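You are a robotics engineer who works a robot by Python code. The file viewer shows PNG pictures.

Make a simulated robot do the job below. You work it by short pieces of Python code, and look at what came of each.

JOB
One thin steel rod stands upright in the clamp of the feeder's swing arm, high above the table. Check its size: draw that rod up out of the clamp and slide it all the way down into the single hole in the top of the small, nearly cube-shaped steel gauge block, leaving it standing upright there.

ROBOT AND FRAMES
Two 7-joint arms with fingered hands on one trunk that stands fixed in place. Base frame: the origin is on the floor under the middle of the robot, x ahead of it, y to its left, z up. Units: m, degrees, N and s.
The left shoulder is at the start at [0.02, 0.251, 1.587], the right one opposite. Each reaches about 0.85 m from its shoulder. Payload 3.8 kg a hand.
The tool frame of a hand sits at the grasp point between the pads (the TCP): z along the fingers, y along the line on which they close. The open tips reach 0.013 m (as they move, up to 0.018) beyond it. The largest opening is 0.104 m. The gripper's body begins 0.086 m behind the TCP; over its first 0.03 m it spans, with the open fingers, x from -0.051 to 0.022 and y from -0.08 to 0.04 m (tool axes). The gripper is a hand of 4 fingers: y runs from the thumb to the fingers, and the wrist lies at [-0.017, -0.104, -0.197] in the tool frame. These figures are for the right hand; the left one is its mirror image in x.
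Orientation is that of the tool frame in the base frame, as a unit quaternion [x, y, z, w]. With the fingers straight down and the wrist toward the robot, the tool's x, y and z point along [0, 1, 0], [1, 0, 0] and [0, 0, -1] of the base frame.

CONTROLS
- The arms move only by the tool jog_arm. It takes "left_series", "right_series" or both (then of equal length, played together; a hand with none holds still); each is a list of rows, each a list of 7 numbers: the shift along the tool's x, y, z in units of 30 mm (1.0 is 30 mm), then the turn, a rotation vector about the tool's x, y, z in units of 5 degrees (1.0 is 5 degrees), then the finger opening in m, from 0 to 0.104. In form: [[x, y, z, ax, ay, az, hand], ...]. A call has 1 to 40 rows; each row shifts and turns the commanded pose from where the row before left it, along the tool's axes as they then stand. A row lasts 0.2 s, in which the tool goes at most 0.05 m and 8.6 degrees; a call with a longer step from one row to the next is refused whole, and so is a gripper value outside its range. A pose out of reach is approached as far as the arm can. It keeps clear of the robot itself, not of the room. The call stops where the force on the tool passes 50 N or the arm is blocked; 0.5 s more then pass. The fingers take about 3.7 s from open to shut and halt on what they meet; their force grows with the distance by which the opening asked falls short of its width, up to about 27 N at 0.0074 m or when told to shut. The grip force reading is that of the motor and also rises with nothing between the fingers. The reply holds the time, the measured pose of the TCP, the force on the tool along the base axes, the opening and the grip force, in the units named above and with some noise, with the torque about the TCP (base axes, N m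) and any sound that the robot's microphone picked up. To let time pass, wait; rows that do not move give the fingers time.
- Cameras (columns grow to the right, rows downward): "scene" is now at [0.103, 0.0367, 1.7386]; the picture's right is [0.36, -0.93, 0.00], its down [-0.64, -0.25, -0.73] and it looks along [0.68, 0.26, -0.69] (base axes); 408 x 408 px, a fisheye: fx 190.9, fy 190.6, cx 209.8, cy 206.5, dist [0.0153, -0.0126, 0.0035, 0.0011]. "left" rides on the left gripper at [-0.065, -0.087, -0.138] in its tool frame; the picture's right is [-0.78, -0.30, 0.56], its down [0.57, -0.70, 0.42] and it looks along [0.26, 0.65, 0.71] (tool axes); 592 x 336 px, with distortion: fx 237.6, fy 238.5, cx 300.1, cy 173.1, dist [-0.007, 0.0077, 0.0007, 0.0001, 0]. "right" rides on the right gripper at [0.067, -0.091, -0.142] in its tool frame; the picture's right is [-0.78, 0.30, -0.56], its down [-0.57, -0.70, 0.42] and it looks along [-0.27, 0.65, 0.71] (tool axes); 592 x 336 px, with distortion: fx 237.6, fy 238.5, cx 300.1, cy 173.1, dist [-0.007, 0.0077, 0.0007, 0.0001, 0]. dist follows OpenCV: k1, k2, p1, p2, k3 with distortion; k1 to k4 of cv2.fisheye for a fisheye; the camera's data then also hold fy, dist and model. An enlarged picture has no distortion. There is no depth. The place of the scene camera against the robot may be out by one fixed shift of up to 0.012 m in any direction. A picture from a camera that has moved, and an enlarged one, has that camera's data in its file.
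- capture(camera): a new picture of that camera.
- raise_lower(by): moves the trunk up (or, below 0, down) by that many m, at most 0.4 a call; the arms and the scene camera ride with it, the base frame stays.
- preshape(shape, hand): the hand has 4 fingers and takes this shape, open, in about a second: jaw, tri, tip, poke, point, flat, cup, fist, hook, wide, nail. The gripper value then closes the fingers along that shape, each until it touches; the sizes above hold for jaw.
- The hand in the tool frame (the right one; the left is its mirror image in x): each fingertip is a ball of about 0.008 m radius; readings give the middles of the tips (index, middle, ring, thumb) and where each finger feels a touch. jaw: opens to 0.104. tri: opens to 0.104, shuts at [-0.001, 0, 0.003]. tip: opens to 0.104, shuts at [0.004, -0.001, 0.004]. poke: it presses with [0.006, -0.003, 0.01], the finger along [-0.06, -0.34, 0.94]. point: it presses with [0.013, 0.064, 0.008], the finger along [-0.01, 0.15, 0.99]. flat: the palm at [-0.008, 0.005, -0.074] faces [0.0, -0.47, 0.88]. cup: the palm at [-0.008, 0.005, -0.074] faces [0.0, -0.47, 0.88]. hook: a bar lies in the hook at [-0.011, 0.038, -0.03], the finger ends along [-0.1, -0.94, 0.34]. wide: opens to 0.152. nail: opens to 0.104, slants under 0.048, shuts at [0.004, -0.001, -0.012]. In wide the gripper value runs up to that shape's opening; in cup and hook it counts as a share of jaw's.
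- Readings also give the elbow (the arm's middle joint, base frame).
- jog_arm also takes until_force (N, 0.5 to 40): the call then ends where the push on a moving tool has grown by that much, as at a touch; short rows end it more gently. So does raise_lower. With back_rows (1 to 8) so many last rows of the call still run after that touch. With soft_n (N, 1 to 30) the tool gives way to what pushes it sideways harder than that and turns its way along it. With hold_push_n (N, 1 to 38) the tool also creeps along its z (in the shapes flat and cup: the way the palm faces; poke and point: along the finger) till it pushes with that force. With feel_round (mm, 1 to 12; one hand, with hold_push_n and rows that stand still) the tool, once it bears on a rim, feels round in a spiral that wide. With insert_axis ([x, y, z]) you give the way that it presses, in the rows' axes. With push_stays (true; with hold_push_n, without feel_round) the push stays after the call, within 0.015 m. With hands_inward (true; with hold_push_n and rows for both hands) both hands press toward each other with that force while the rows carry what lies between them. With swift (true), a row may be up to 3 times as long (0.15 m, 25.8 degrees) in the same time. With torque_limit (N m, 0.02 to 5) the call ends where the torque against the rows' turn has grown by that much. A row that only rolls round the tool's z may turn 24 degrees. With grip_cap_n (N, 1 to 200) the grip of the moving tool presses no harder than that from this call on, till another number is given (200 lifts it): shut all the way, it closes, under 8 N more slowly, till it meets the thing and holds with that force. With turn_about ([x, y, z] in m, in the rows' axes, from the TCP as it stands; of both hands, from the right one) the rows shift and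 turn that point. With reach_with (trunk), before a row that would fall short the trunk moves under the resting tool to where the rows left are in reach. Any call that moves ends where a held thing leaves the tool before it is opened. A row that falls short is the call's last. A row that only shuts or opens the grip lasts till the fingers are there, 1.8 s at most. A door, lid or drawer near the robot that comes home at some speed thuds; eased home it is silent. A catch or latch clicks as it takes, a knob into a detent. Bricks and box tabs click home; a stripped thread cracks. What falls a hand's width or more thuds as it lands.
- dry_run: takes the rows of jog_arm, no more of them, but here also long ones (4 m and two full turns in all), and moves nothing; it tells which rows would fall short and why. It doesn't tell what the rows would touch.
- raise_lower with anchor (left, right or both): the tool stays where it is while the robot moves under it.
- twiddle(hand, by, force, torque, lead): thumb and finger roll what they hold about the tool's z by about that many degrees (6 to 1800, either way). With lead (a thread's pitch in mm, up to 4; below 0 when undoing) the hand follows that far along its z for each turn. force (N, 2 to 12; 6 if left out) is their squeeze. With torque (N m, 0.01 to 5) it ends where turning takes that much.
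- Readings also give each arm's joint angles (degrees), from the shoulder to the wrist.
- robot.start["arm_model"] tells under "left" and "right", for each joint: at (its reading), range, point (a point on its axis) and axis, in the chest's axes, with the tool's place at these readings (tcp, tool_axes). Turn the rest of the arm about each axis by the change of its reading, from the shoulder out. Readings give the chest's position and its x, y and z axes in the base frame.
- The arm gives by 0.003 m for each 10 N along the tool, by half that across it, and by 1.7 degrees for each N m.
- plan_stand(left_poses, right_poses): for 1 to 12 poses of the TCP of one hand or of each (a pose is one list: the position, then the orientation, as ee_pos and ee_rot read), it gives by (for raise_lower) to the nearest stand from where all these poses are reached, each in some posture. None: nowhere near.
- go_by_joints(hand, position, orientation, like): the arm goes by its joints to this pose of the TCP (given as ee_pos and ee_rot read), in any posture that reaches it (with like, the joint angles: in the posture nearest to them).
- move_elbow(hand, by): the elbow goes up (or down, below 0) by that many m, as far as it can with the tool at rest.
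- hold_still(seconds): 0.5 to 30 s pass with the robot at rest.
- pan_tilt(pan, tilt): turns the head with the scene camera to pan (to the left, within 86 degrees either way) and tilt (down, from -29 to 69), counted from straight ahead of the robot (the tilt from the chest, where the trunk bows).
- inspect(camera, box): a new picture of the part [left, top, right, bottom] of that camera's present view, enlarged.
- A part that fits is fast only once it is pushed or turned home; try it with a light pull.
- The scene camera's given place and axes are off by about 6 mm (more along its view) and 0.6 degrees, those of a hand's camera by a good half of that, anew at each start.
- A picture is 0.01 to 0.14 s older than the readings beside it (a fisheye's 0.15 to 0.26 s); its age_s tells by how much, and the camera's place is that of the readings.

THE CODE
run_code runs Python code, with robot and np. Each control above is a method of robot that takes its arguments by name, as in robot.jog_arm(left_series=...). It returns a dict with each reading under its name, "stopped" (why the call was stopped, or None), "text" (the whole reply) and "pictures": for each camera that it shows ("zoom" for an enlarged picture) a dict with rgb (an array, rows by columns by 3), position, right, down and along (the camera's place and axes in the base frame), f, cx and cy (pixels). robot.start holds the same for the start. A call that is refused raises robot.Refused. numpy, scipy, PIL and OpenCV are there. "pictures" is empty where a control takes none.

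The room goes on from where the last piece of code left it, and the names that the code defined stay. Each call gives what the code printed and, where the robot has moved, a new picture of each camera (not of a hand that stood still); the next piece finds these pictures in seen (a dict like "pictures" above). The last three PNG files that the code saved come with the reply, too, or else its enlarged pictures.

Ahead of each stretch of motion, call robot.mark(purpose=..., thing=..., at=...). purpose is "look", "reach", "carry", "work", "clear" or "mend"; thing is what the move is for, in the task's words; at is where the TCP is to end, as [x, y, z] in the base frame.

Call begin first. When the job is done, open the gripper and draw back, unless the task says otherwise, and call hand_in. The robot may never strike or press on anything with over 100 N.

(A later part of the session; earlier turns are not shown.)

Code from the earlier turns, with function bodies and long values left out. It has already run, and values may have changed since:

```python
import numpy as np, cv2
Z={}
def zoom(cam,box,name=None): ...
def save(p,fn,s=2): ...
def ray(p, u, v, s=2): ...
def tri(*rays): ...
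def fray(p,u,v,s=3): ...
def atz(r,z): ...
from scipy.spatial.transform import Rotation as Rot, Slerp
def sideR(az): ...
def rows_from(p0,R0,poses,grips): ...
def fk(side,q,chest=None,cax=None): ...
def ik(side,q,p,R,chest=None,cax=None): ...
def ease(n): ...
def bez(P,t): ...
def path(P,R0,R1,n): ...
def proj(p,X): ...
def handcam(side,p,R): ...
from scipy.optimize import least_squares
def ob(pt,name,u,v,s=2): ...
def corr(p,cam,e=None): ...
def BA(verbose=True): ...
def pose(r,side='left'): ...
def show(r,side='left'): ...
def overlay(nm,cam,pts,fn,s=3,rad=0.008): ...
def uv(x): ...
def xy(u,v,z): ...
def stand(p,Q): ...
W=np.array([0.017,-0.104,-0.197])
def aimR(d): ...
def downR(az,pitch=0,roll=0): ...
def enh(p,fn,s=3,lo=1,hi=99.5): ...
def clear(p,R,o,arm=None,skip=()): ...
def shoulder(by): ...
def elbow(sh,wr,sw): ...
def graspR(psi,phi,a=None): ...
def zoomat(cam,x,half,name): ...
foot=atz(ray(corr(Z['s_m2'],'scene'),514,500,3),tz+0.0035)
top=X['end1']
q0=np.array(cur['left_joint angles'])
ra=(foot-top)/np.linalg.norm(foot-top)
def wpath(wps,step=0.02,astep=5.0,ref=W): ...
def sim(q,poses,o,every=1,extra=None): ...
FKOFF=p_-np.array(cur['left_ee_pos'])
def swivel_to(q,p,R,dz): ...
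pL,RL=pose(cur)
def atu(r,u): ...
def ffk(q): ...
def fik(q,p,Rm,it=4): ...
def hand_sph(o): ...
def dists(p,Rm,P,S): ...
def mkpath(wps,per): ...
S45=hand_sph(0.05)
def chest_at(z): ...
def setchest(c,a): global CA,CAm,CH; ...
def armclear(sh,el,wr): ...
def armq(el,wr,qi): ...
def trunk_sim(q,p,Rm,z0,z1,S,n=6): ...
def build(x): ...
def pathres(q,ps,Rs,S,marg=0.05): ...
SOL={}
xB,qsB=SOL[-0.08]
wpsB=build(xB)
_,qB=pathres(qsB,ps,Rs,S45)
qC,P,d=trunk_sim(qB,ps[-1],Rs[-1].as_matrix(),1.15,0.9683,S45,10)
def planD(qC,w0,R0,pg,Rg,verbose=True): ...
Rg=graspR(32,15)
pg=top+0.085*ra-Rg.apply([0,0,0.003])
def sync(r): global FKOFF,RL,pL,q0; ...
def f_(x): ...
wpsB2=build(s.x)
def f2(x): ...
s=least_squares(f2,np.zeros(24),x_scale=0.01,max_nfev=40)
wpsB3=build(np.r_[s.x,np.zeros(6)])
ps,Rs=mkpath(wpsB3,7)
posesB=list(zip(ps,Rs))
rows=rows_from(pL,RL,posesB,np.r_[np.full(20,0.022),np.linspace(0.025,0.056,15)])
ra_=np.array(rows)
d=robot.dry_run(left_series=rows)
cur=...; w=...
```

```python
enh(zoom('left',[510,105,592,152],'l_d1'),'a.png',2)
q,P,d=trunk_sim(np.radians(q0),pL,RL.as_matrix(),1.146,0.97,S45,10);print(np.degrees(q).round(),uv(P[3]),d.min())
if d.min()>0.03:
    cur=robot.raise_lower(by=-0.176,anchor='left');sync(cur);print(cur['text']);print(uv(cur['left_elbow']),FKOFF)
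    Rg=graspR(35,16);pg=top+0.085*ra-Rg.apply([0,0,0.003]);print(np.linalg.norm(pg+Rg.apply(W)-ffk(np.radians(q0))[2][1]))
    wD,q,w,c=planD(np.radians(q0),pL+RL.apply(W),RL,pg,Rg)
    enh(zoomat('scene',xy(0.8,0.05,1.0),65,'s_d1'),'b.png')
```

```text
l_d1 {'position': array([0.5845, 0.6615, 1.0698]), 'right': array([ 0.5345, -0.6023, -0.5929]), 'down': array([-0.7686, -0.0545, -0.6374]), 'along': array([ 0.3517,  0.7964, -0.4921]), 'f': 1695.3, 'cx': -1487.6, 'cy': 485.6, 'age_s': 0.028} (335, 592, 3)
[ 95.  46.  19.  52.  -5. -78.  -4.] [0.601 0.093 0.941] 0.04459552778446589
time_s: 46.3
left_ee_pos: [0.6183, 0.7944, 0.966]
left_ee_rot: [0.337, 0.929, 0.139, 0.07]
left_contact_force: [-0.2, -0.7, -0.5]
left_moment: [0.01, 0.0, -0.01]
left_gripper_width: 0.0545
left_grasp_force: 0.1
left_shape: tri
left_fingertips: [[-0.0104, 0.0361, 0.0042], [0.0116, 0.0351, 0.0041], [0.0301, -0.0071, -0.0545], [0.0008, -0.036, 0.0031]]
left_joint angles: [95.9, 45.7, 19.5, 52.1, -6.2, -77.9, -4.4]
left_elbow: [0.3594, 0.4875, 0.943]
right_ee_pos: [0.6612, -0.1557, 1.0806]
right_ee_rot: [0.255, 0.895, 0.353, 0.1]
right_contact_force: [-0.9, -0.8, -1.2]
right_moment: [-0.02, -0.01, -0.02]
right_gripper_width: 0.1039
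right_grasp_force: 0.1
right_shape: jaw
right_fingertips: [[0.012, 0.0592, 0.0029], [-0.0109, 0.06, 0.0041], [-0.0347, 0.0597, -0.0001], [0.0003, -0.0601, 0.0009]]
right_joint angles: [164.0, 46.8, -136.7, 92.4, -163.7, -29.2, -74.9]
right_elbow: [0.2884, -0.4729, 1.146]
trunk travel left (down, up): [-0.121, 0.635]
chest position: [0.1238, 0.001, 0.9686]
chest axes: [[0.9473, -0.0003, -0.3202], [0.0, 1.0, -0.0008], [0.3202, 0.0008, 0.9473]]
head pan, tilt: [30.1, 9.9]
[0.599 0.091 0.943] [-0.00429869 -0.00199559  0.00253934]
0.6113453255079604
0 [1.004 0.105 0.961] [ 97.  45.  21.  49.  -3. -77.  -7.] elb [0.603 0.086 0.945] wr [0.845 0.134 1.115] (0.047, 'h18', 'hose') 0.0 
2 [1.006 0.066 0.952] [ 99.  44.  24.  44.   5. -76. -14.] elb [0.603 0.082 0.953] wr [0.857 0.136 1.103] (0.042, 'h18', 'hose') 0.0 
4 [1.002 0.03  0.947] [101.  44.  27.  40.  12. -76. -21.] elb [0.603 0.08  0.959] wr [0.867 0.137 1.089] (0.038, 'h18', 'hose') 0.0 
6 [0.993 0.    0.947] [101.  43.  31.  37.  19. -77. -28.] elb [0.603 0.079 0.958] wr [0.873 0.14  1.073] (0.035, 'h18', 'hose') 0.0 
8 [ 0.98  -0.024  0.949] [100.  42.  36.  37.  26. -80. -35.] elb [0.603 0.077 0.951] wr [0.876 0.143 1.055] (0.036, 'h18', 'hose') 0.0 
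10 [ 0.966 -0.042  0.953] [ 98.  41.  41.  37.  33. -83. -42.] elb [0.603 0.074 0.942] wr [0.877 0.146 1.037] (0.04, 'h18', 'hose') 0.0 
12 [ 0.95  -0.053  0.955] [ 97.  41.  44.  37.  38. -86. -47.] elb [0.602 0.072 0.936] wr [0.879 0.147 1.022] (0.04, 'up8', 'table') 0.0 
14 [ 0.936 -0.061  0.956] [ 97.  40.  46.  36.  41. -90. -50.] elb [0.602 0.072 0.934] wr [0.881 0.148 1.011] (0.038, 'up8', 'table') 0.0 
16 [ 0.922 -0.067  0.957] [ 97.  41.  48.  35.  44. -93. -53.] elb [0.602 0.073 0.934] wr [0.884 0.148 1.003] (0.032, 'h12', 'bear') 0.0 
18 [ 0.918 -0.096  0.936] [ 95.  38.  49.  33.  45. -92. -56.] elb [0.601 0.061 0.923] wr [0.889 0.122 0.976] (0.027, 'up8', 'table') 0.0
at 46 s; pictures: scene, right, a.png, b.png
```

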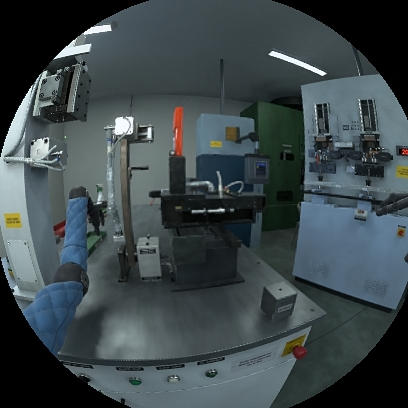

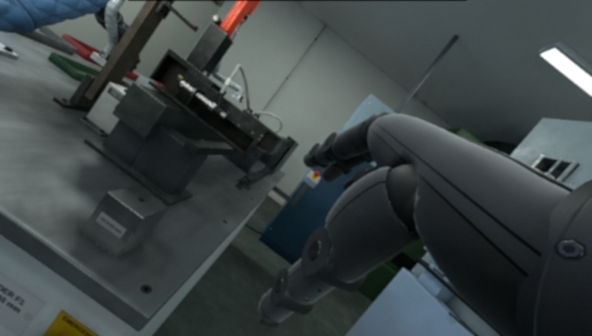

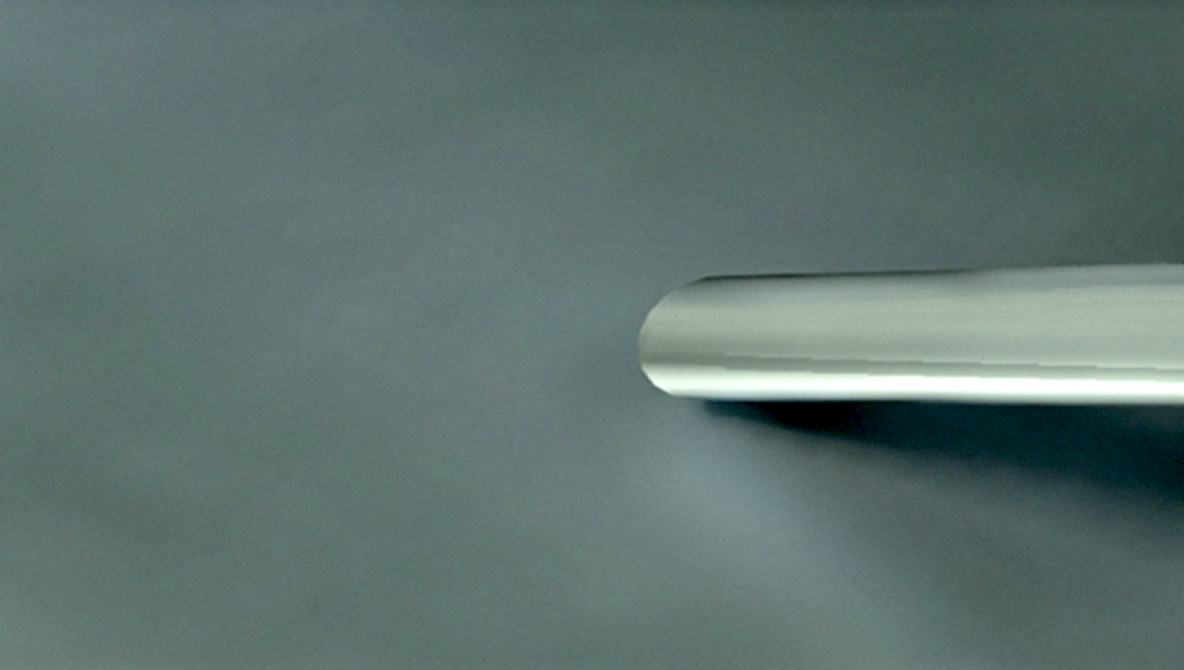

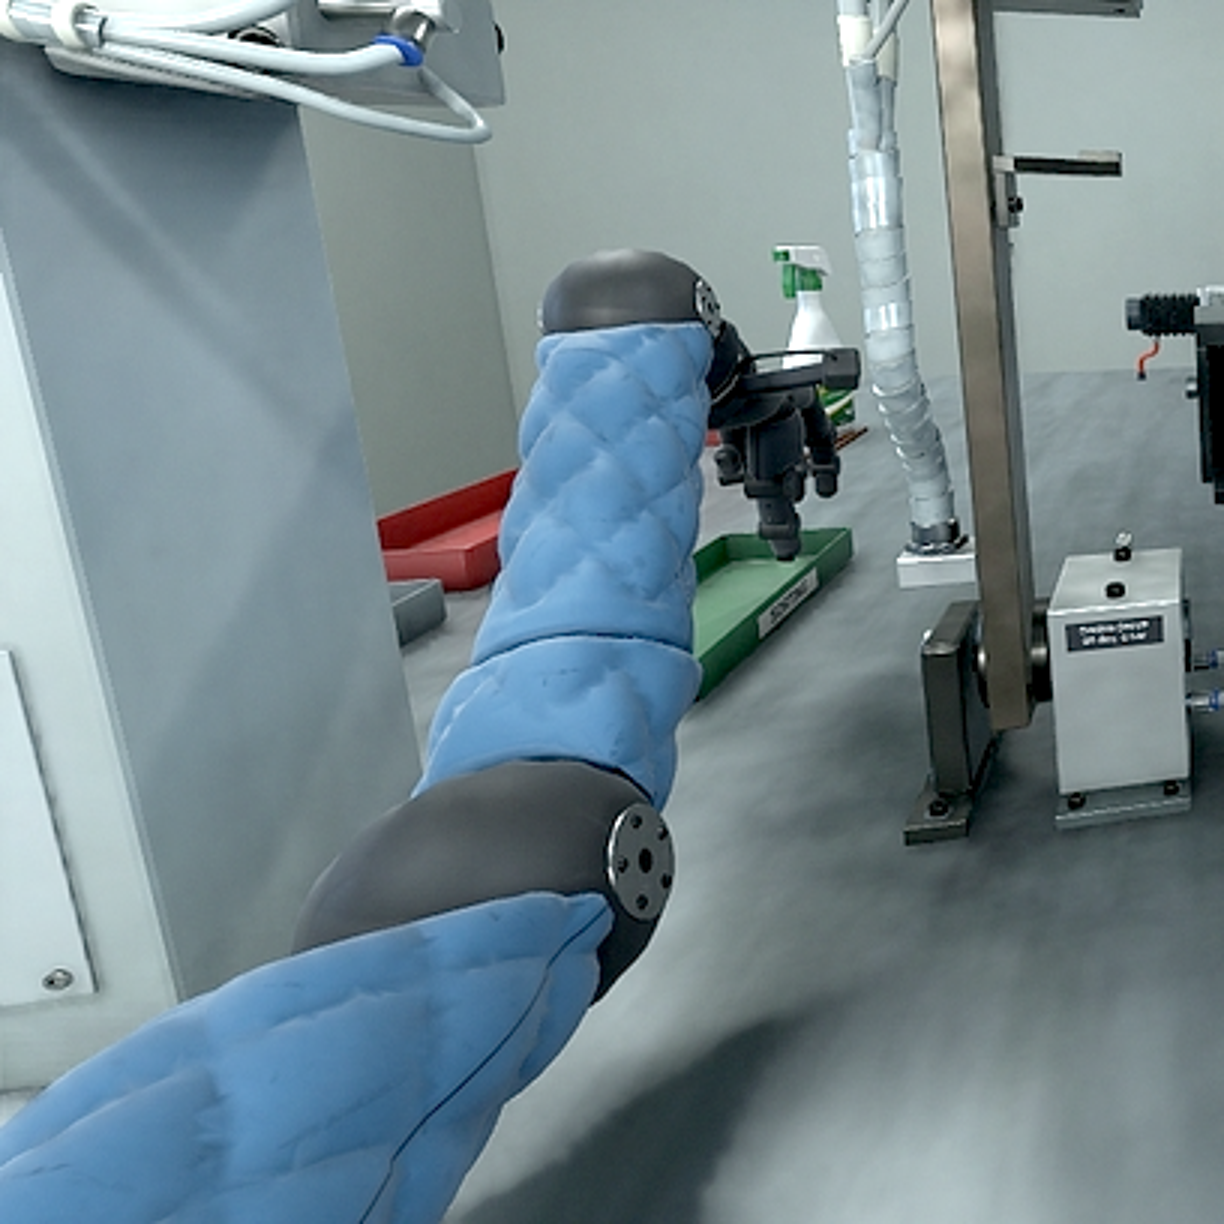

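```python
print('foot',[uv(tri(ray(corr(Z['l_d1'],'left'),680,337),ray(corr(Z['s_m2'],'scene'),514,500,3))[0])],uv(foot))
ps,Rs=mkpath(wD,6);posesD=list(zip(ps,Rs));rows=rows_from(pL,RL,posesD,0.056)
d=robot.dry_run(left_series=rows);print(d['text'])
if 'every row is in reach' in d['text']:
    cur=robot.jog_arm(left_series=rows[:8]);sync(cur);print(q0,cur['stopped'],uv(pL),uv(posesD[7][0]))
    zoomat('left',top+0.08*ra,90,'l_d2');zoomat('left',top+0.02*ra,35,'l_d2t')
    q,w=sim(q0,posesD[8:],0.056,0);print(w)
    if w[0]>0.02 and not cur['stopped']:
        cur=robot.jog_arm(left_series=rows[8:]);sync(cur);show(cur);cmd=posesD[-1];print(cmd[0])
        zoomat('left',top+0.06*ra,80,'l_d3');zoomat('scene',xy(0.88,-0.05,0.97),25,'s_d3')
        tips=[pL+RL.apply(t) for t in cur['left_fingertips']]
        pp=[(t,0.008) for t in tips]+[(top+s_*ra,0.004) for s_ in (0,0.04,0.085,0.13,0.25)]
        overlay('l_d2','left',pp[4:],'a.png',3);overlay('l_d3','left',pp,'b.png',3);overlay('s_d3','scene',pp,'c.png',3)
```

```text
foot [array([ 1.063, -0.093,  0.853])] [ 1.064 -0.093  0.851]
every row is in reach
left fingertips at the last pose, as now bent (base frame): [[0.718, 0.584, 0.982], [0.727, 0.602, 0.975], [0.674, 0.653, 0.974], [0.672, 0.6, 0.928]]
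[100.3  42.7  33.5  37.1  23.3 -78.6 -31.7] None [ 0.984 -0.011  0.946] [ 0.987 -0.013  0.948]
(0.027, 'h12', 'bear')
time_s: 50.7
left_ee_pos: [0.6945, 0.5984, 0.9552]
left_ee_rot: [0.735, 0.517, 0.078, 0.432]
left_contact_force: [0.4, 0.0, -0.4]
left_moment: [-0.02, 0.01, 0.0]
left_gripper_width: 0.0545
left_grasp_force: 0.0
left_shape: tri
left_fingertips: [[-0.0104, 0.0361, 0.0042], [0.0116, 0.0351, 0.0041], [0.0301, -0.0071, -0.0545], [0.0008, -0.036, 0.0031]]
left_joint angles: [96.2, 40.7, 48.1, 34.2, 46.3, -94.3, -53.9]
left_elbow: [0.3675, 0.4768, 0.9326]
left joints allow a turn about the tool's z of: [0.0, -130.0]
trunk travel left (down, up): [-0.121, 0.635]
chest position: [0.124, 0.0009, 0.9685]
chest axes: [[0.9473, -0.0002, -0.3205], [0.0, 1.0, -0.0007], [0.3205, 0.0007, 0.9473]]
head pan, tilt: [30.1, 9.9]
[0.69621844 0.59714586 0.95789575]
at 51 s; pictures: scene, left, a.png, b.png, c.png
```

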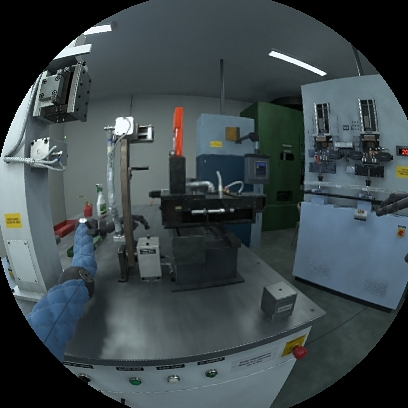

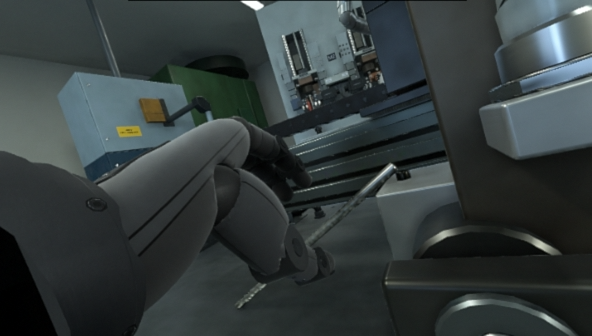

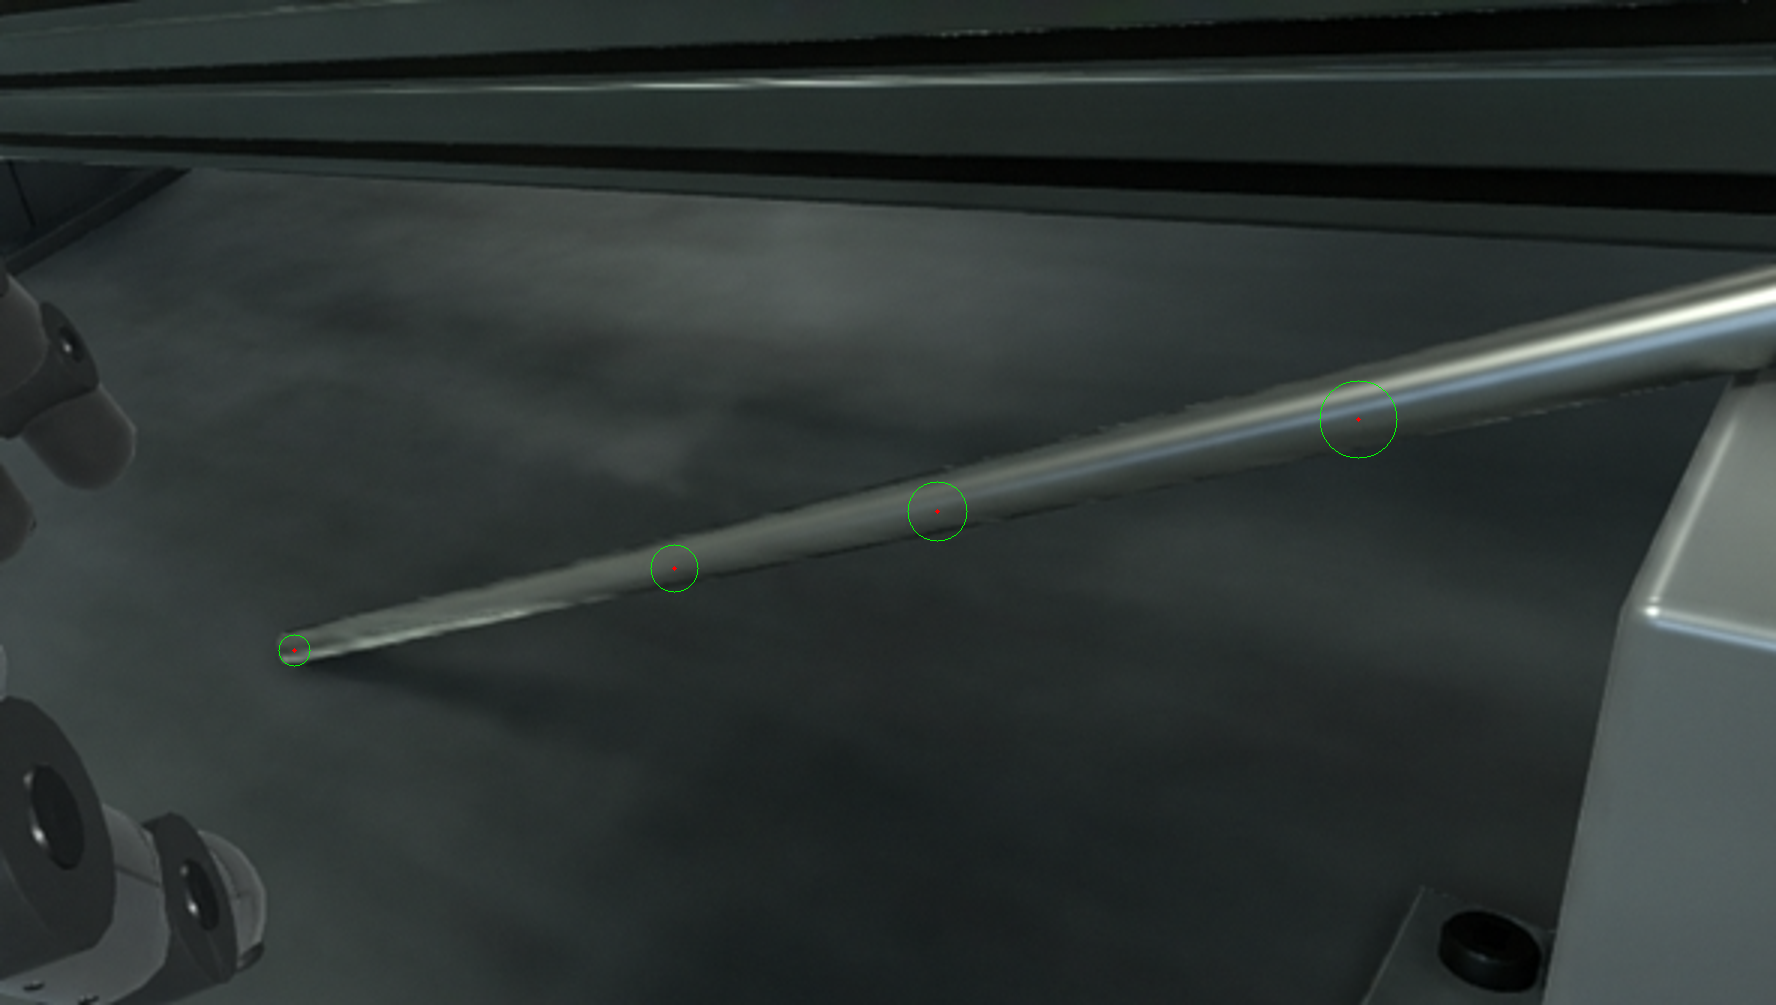

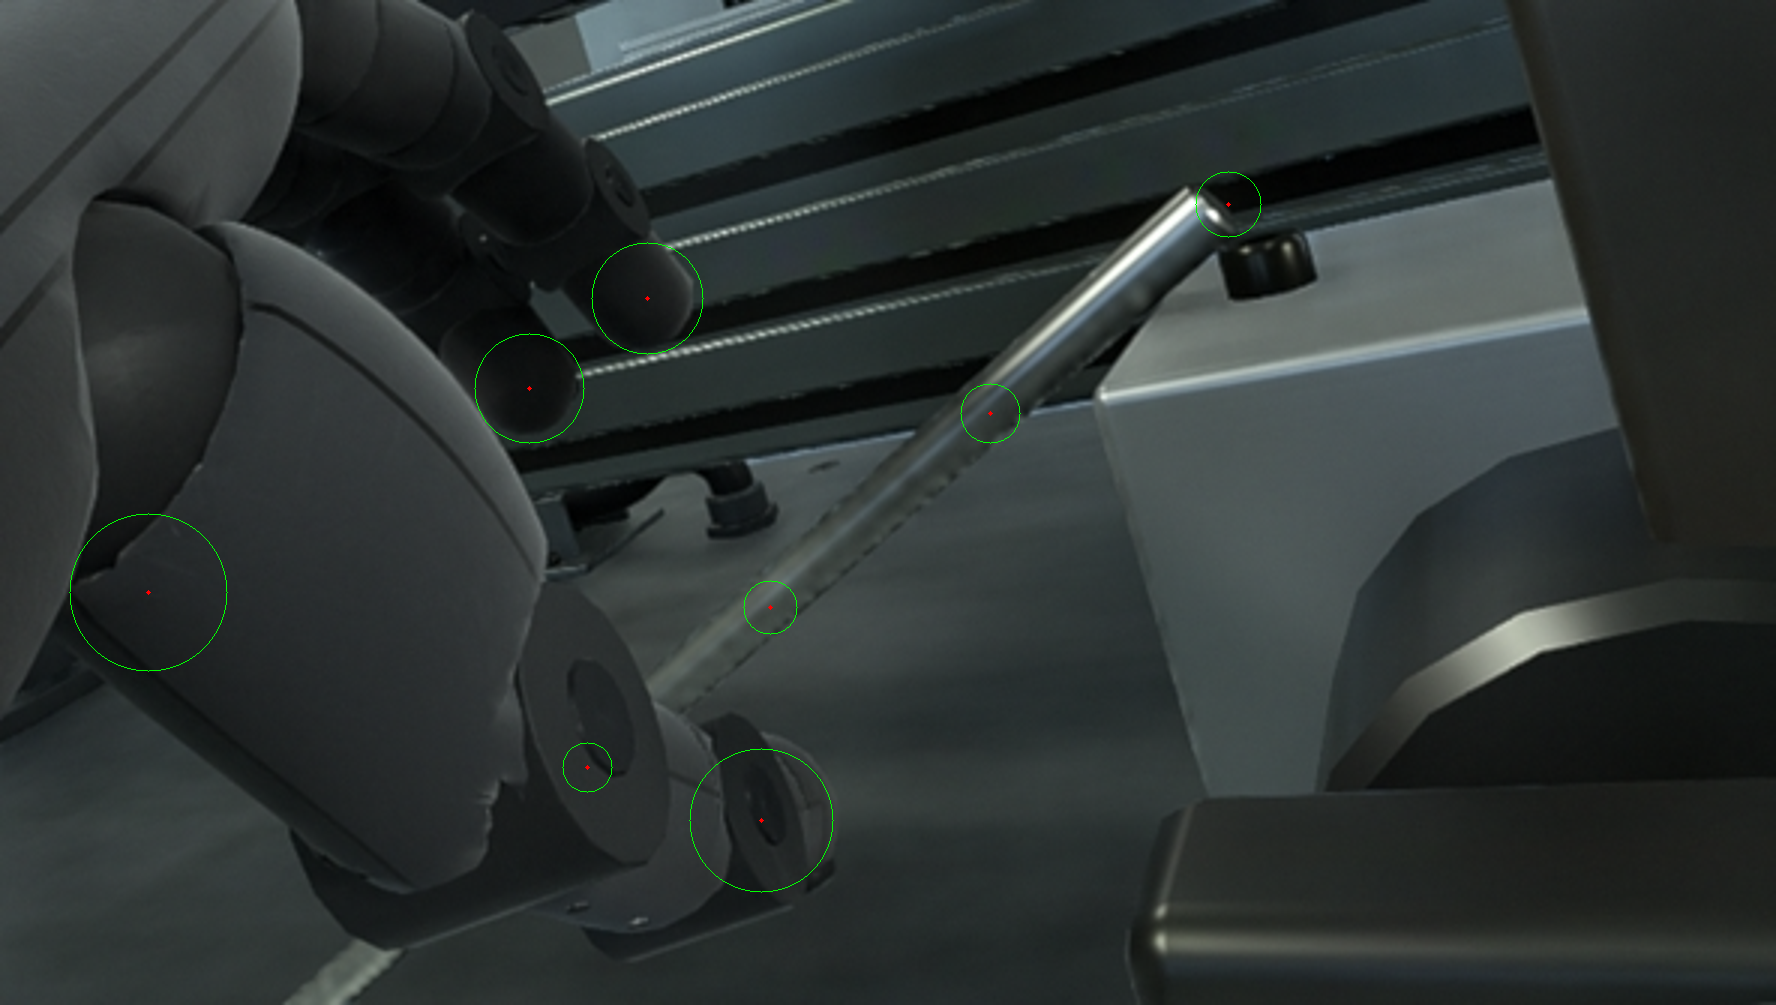

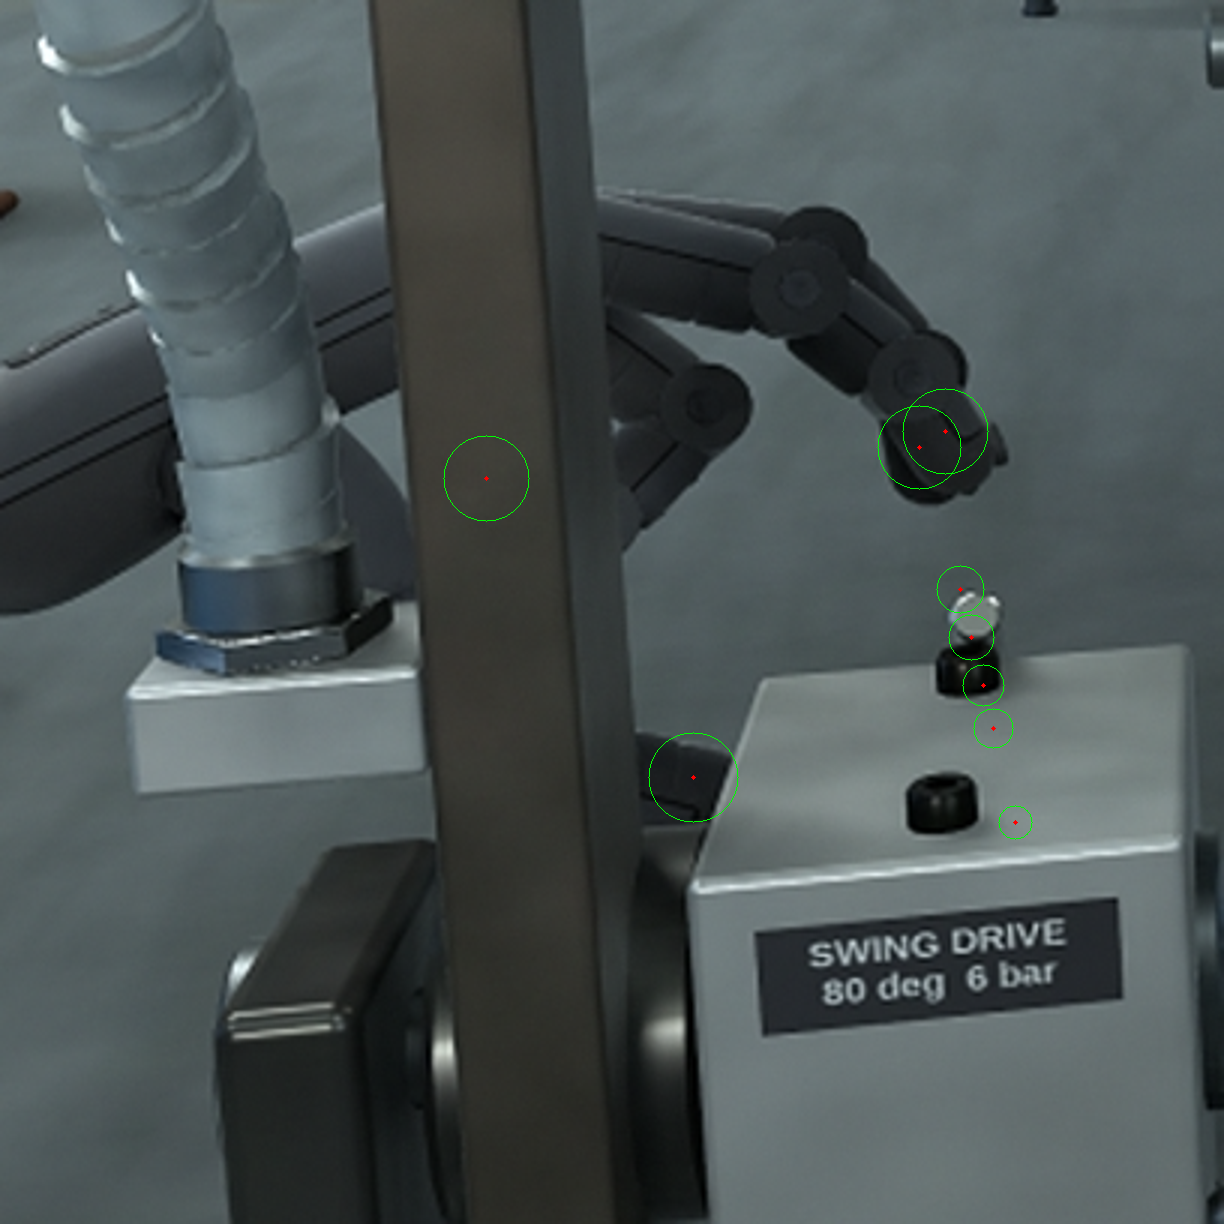

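```python
gpt=top+0.085*ra+xy(0,-0.001,-0.0003)
pg=gpt-Rg.apply([0,0,0.003])
poses=path([pL,pg],RL,Rg,6);rows=rows_from(pL,RL,poses,np.linspace(0.055,0.042,6))
print(robot.dry_run(left_series=rows)['text'])
cur=robot.jog_arm(left_series=rows);sync(cur);show(cur);print('rod in tool',RL.inv().apply(gpt-pL),RL.inv().apply(ra))
zoomat('left',top+0.06*ra,70,'l_d4');zoomat('scene',xy(0.88,-0.09,0.96),22,'s_d4')
tips=[pL+RL.apply(t) for t in cur['left_fingertips']]
pp=[(t,0.008) for t in tips]+[(gpt+(s_-0.085)*ra,0.004) for s_ in (0,0.04,0.085,0.13,0.25)]
overlay('l_d4','left',pp,'b.png',3);overlay('s_d4','scene',pp,'c.png',3)
```

```text
every row is in reach
left fingertips at the last pose, as now bent (base frame): [[0.741, 0.566, 0.962], [0.75, 0.584, 0.955], [0.697, 0.636, 0.954], [0.695, 0.583, 0.908]]
time_s: 52.3
left_ee_pos: [0.7183, 0.5809, 0.9354]
left_ee_rot: [0.736, 0.515, 0.072, 0.433]
left_contact_force: [0.2, 0.7, -0.1]
left_moment: [0.01, -0.02, 0.04]
left_gripper_width: 0.0426
left_grasp_force: 0.0
left_shape: tri
left_fingertips: [[-0.0091, 0.0286, 0.0036], [0.0105, 0.0285, 0.0038], [0.0301, -0.0071, -0.0545], [-0.0003, -0.0293, 0.0027]]
left_joint angles: [95.5, 38.9, 47.8, 31.0, 46.3, -90.7, -56.3]
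left_elbow: [0.3725, 0.4673, 0.9293]
left joints allow a turn about the tool's z of: [0.0, -130.0]
trunk travel left (down, up): [-0.121, 0.635]
chest position: [0.1242, 0.0009, 0.9685]
chest axes: [[0.9472, -0.0002, -0.3206], [0.0, 1.0, -0.0007], [0.3206, 0.0006, 0.9472]]
head pan, tilt: [30.1, 9.9]
rod in tool [-0.0004733  -0.00046115  0.00287411] [0.96337148 0.00131461 0.26816725]
at 52 s; pictures: scene, left, b.png, c.png
```

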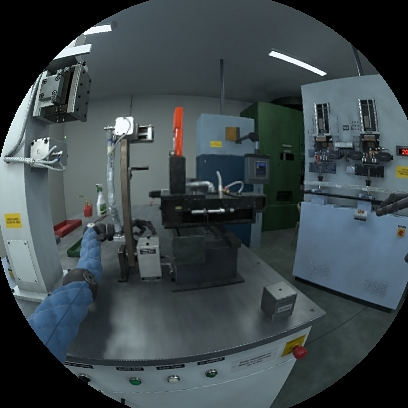

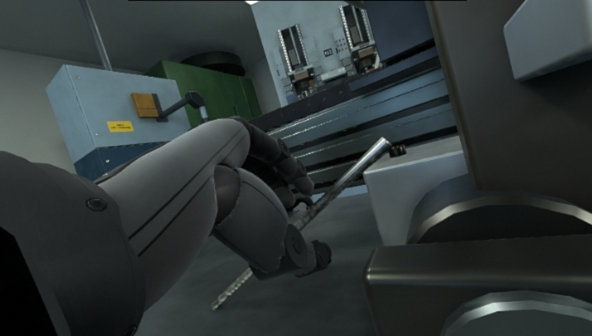

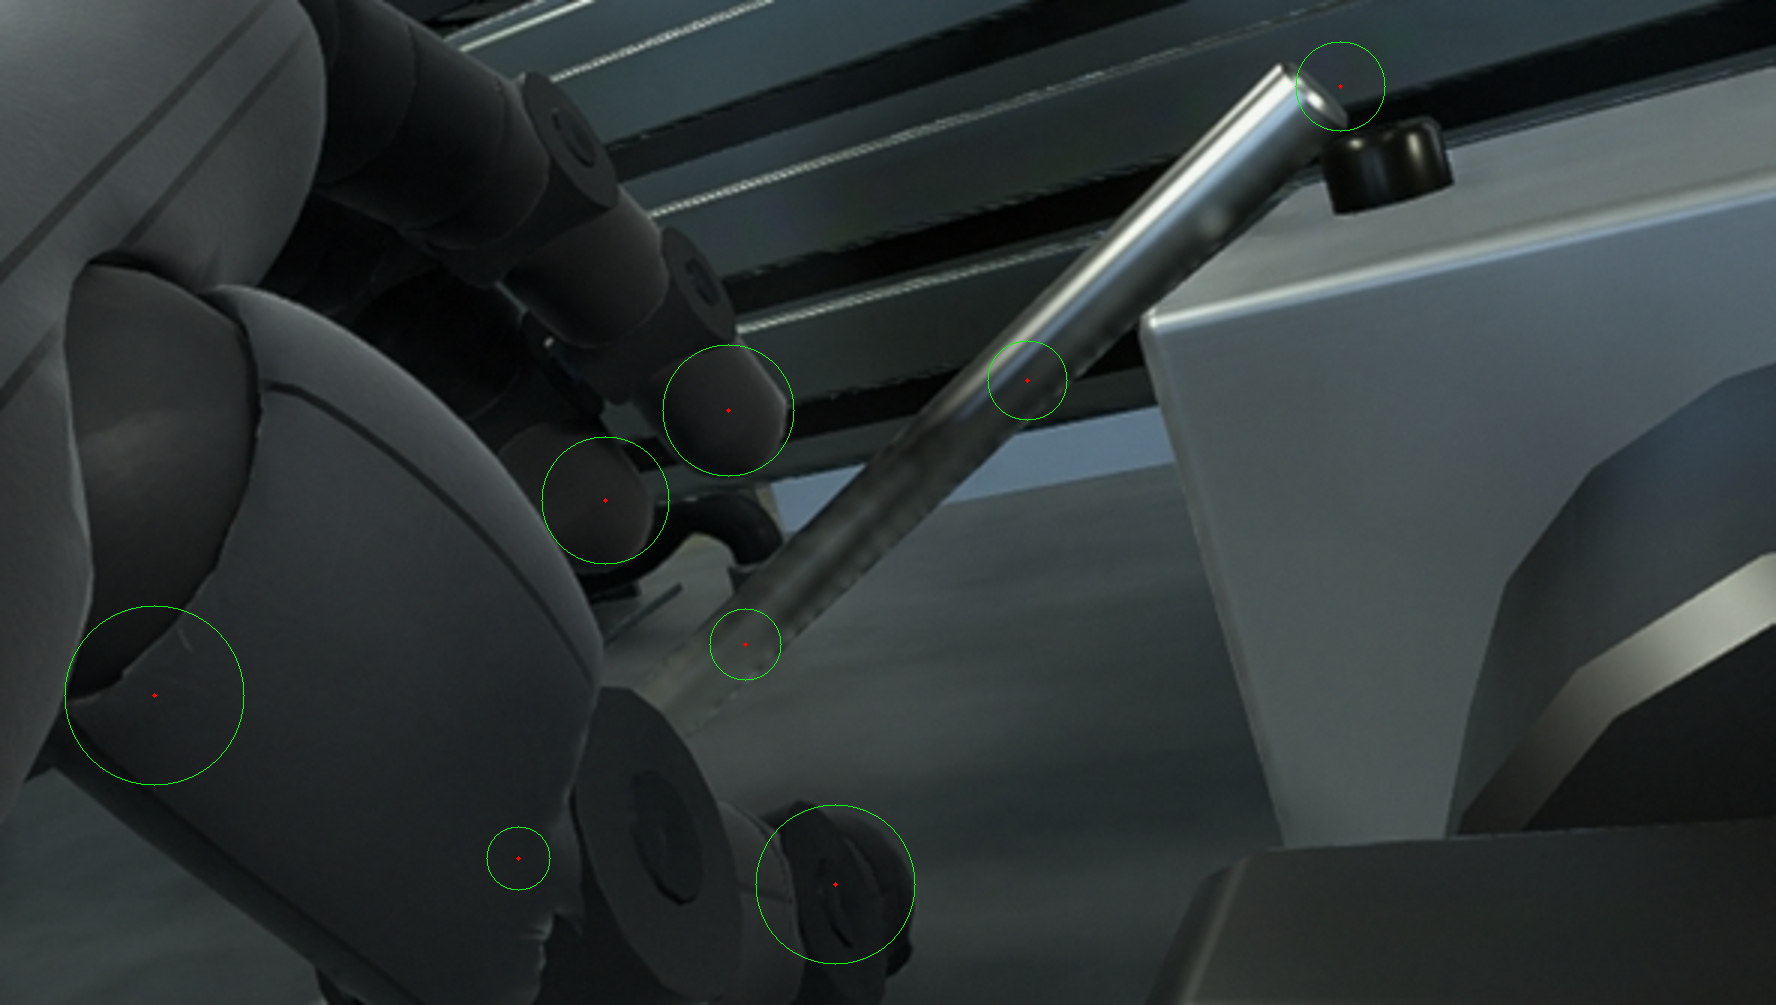

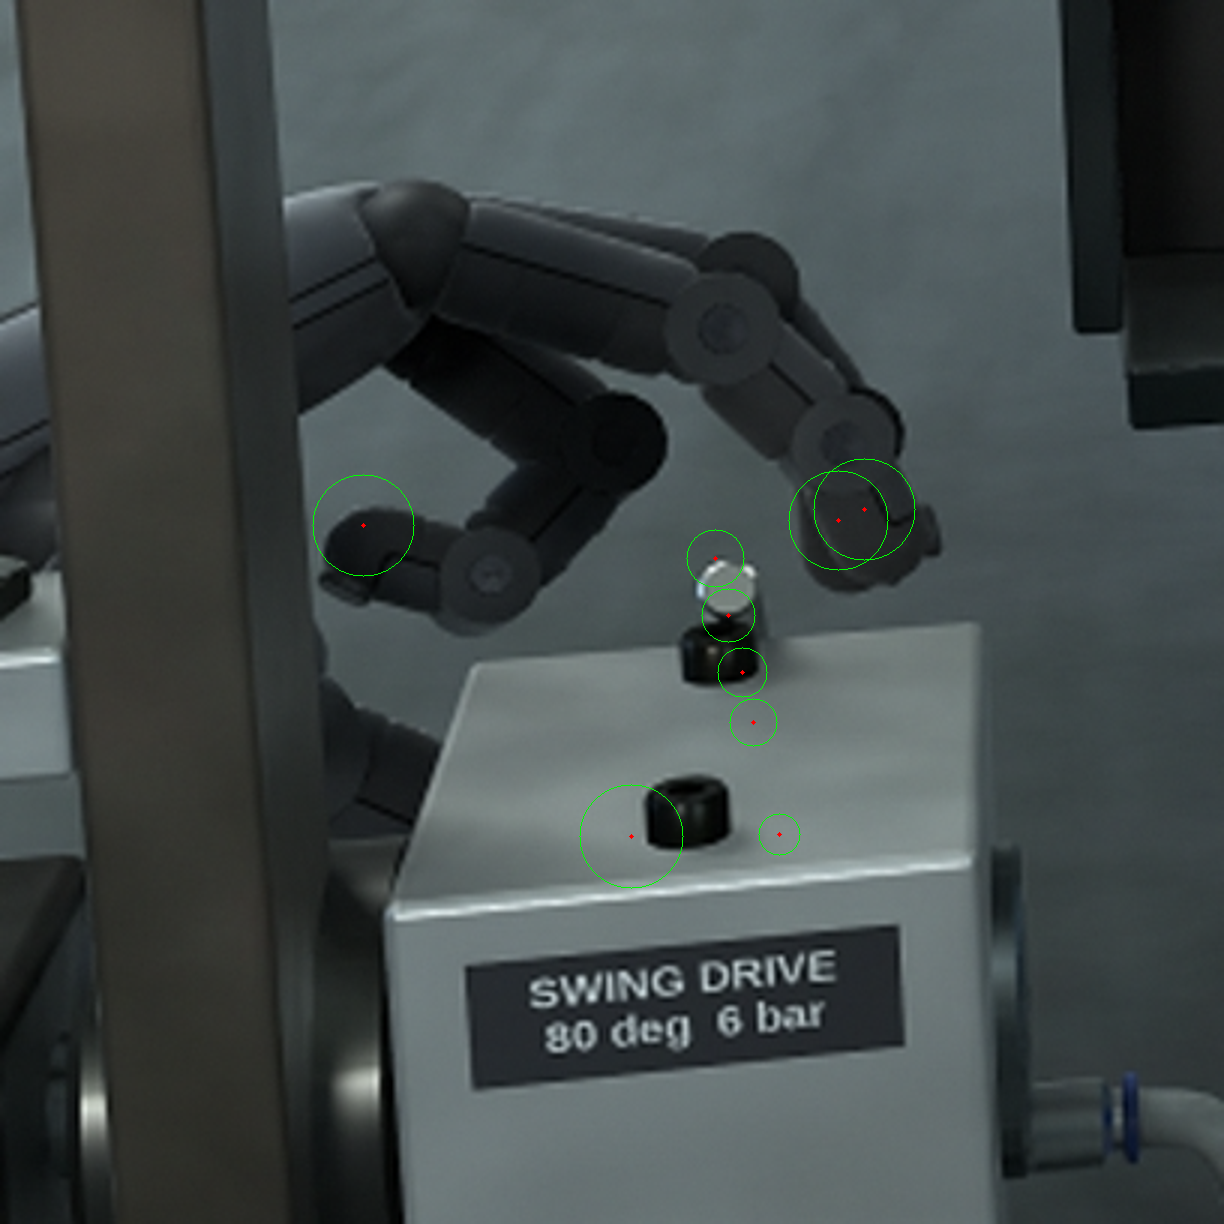

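```python
cur=robot.jog_arm(left_series=[[0,0,0,0,0,0,0.0]]*3,grip_cap_n=18);sync(cur);show(cur)
zoomat('left',top+0.06*ra,70,'l_d5');zoomat('scene',xy(0.88,-0.09,0.96),22,'s_d5')
tips=[pL+RL.apply(t) for t in cur['left_fingertips']]
pp=[(t,0.008) for t in tips]+[(gpt+(s_-0.085)*ra,0.004) for s_ in (0,0.04,0.085,0.13,0.25)]
overlay('l_d5','left',pp,'b.png',3);overlay('s_d5','scene',pp,'c.png',2)
```

```text
time_s: 55.0
left_ee_pos: [0.718, 0.5813, 0.9354]
left_ee_rot: [0.736, 0.516, 0.073, 0.432]
left_contact_force: [-0.6, -1.2, 0.6]
left_mean force: [0.16, 0.07, 0.18]
left_moment: [0.06, -0.01, 0.02]
left_gripper_width: 0.0028
left_grasp_force: 17.8
left_shape: tri
left_fingertips: [[-0.0066, 0.0082, 0.0034], [0.0108, 0.0078, 0.003], [0.0297, -0.0067, -0.0599], [-0.0003, -0.0103, 0.0023]]
left_touch: [[-0.0068, 0.0017, 0.0006], [0.0112, 0.0025, 0.0041], -, [0.0017, -0.005, 0.0021]]
left_joint angles: [95.5, 38.9, 47.8, 31.1, 46.3, -90.8, -56.3]
left_elbow: [0.3741, 0.4713, 0.9303]
left joints allow a turn about the tool's z of: [0.0, -130.0]
trunk travel left (down, up): [-0.121, 0.635]
chest position: [0.1241, 0.0009, 0.9685]
chest axes: [[0.9472, -0.0002, -0.3206], [0.0, 1.0, -0.0007], [0.3206, 0.0007, 0.9472]]
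head pan, tilt: [30.1, 9.9]
at 55 s; pictures: scene, left, b.png, c.png
```

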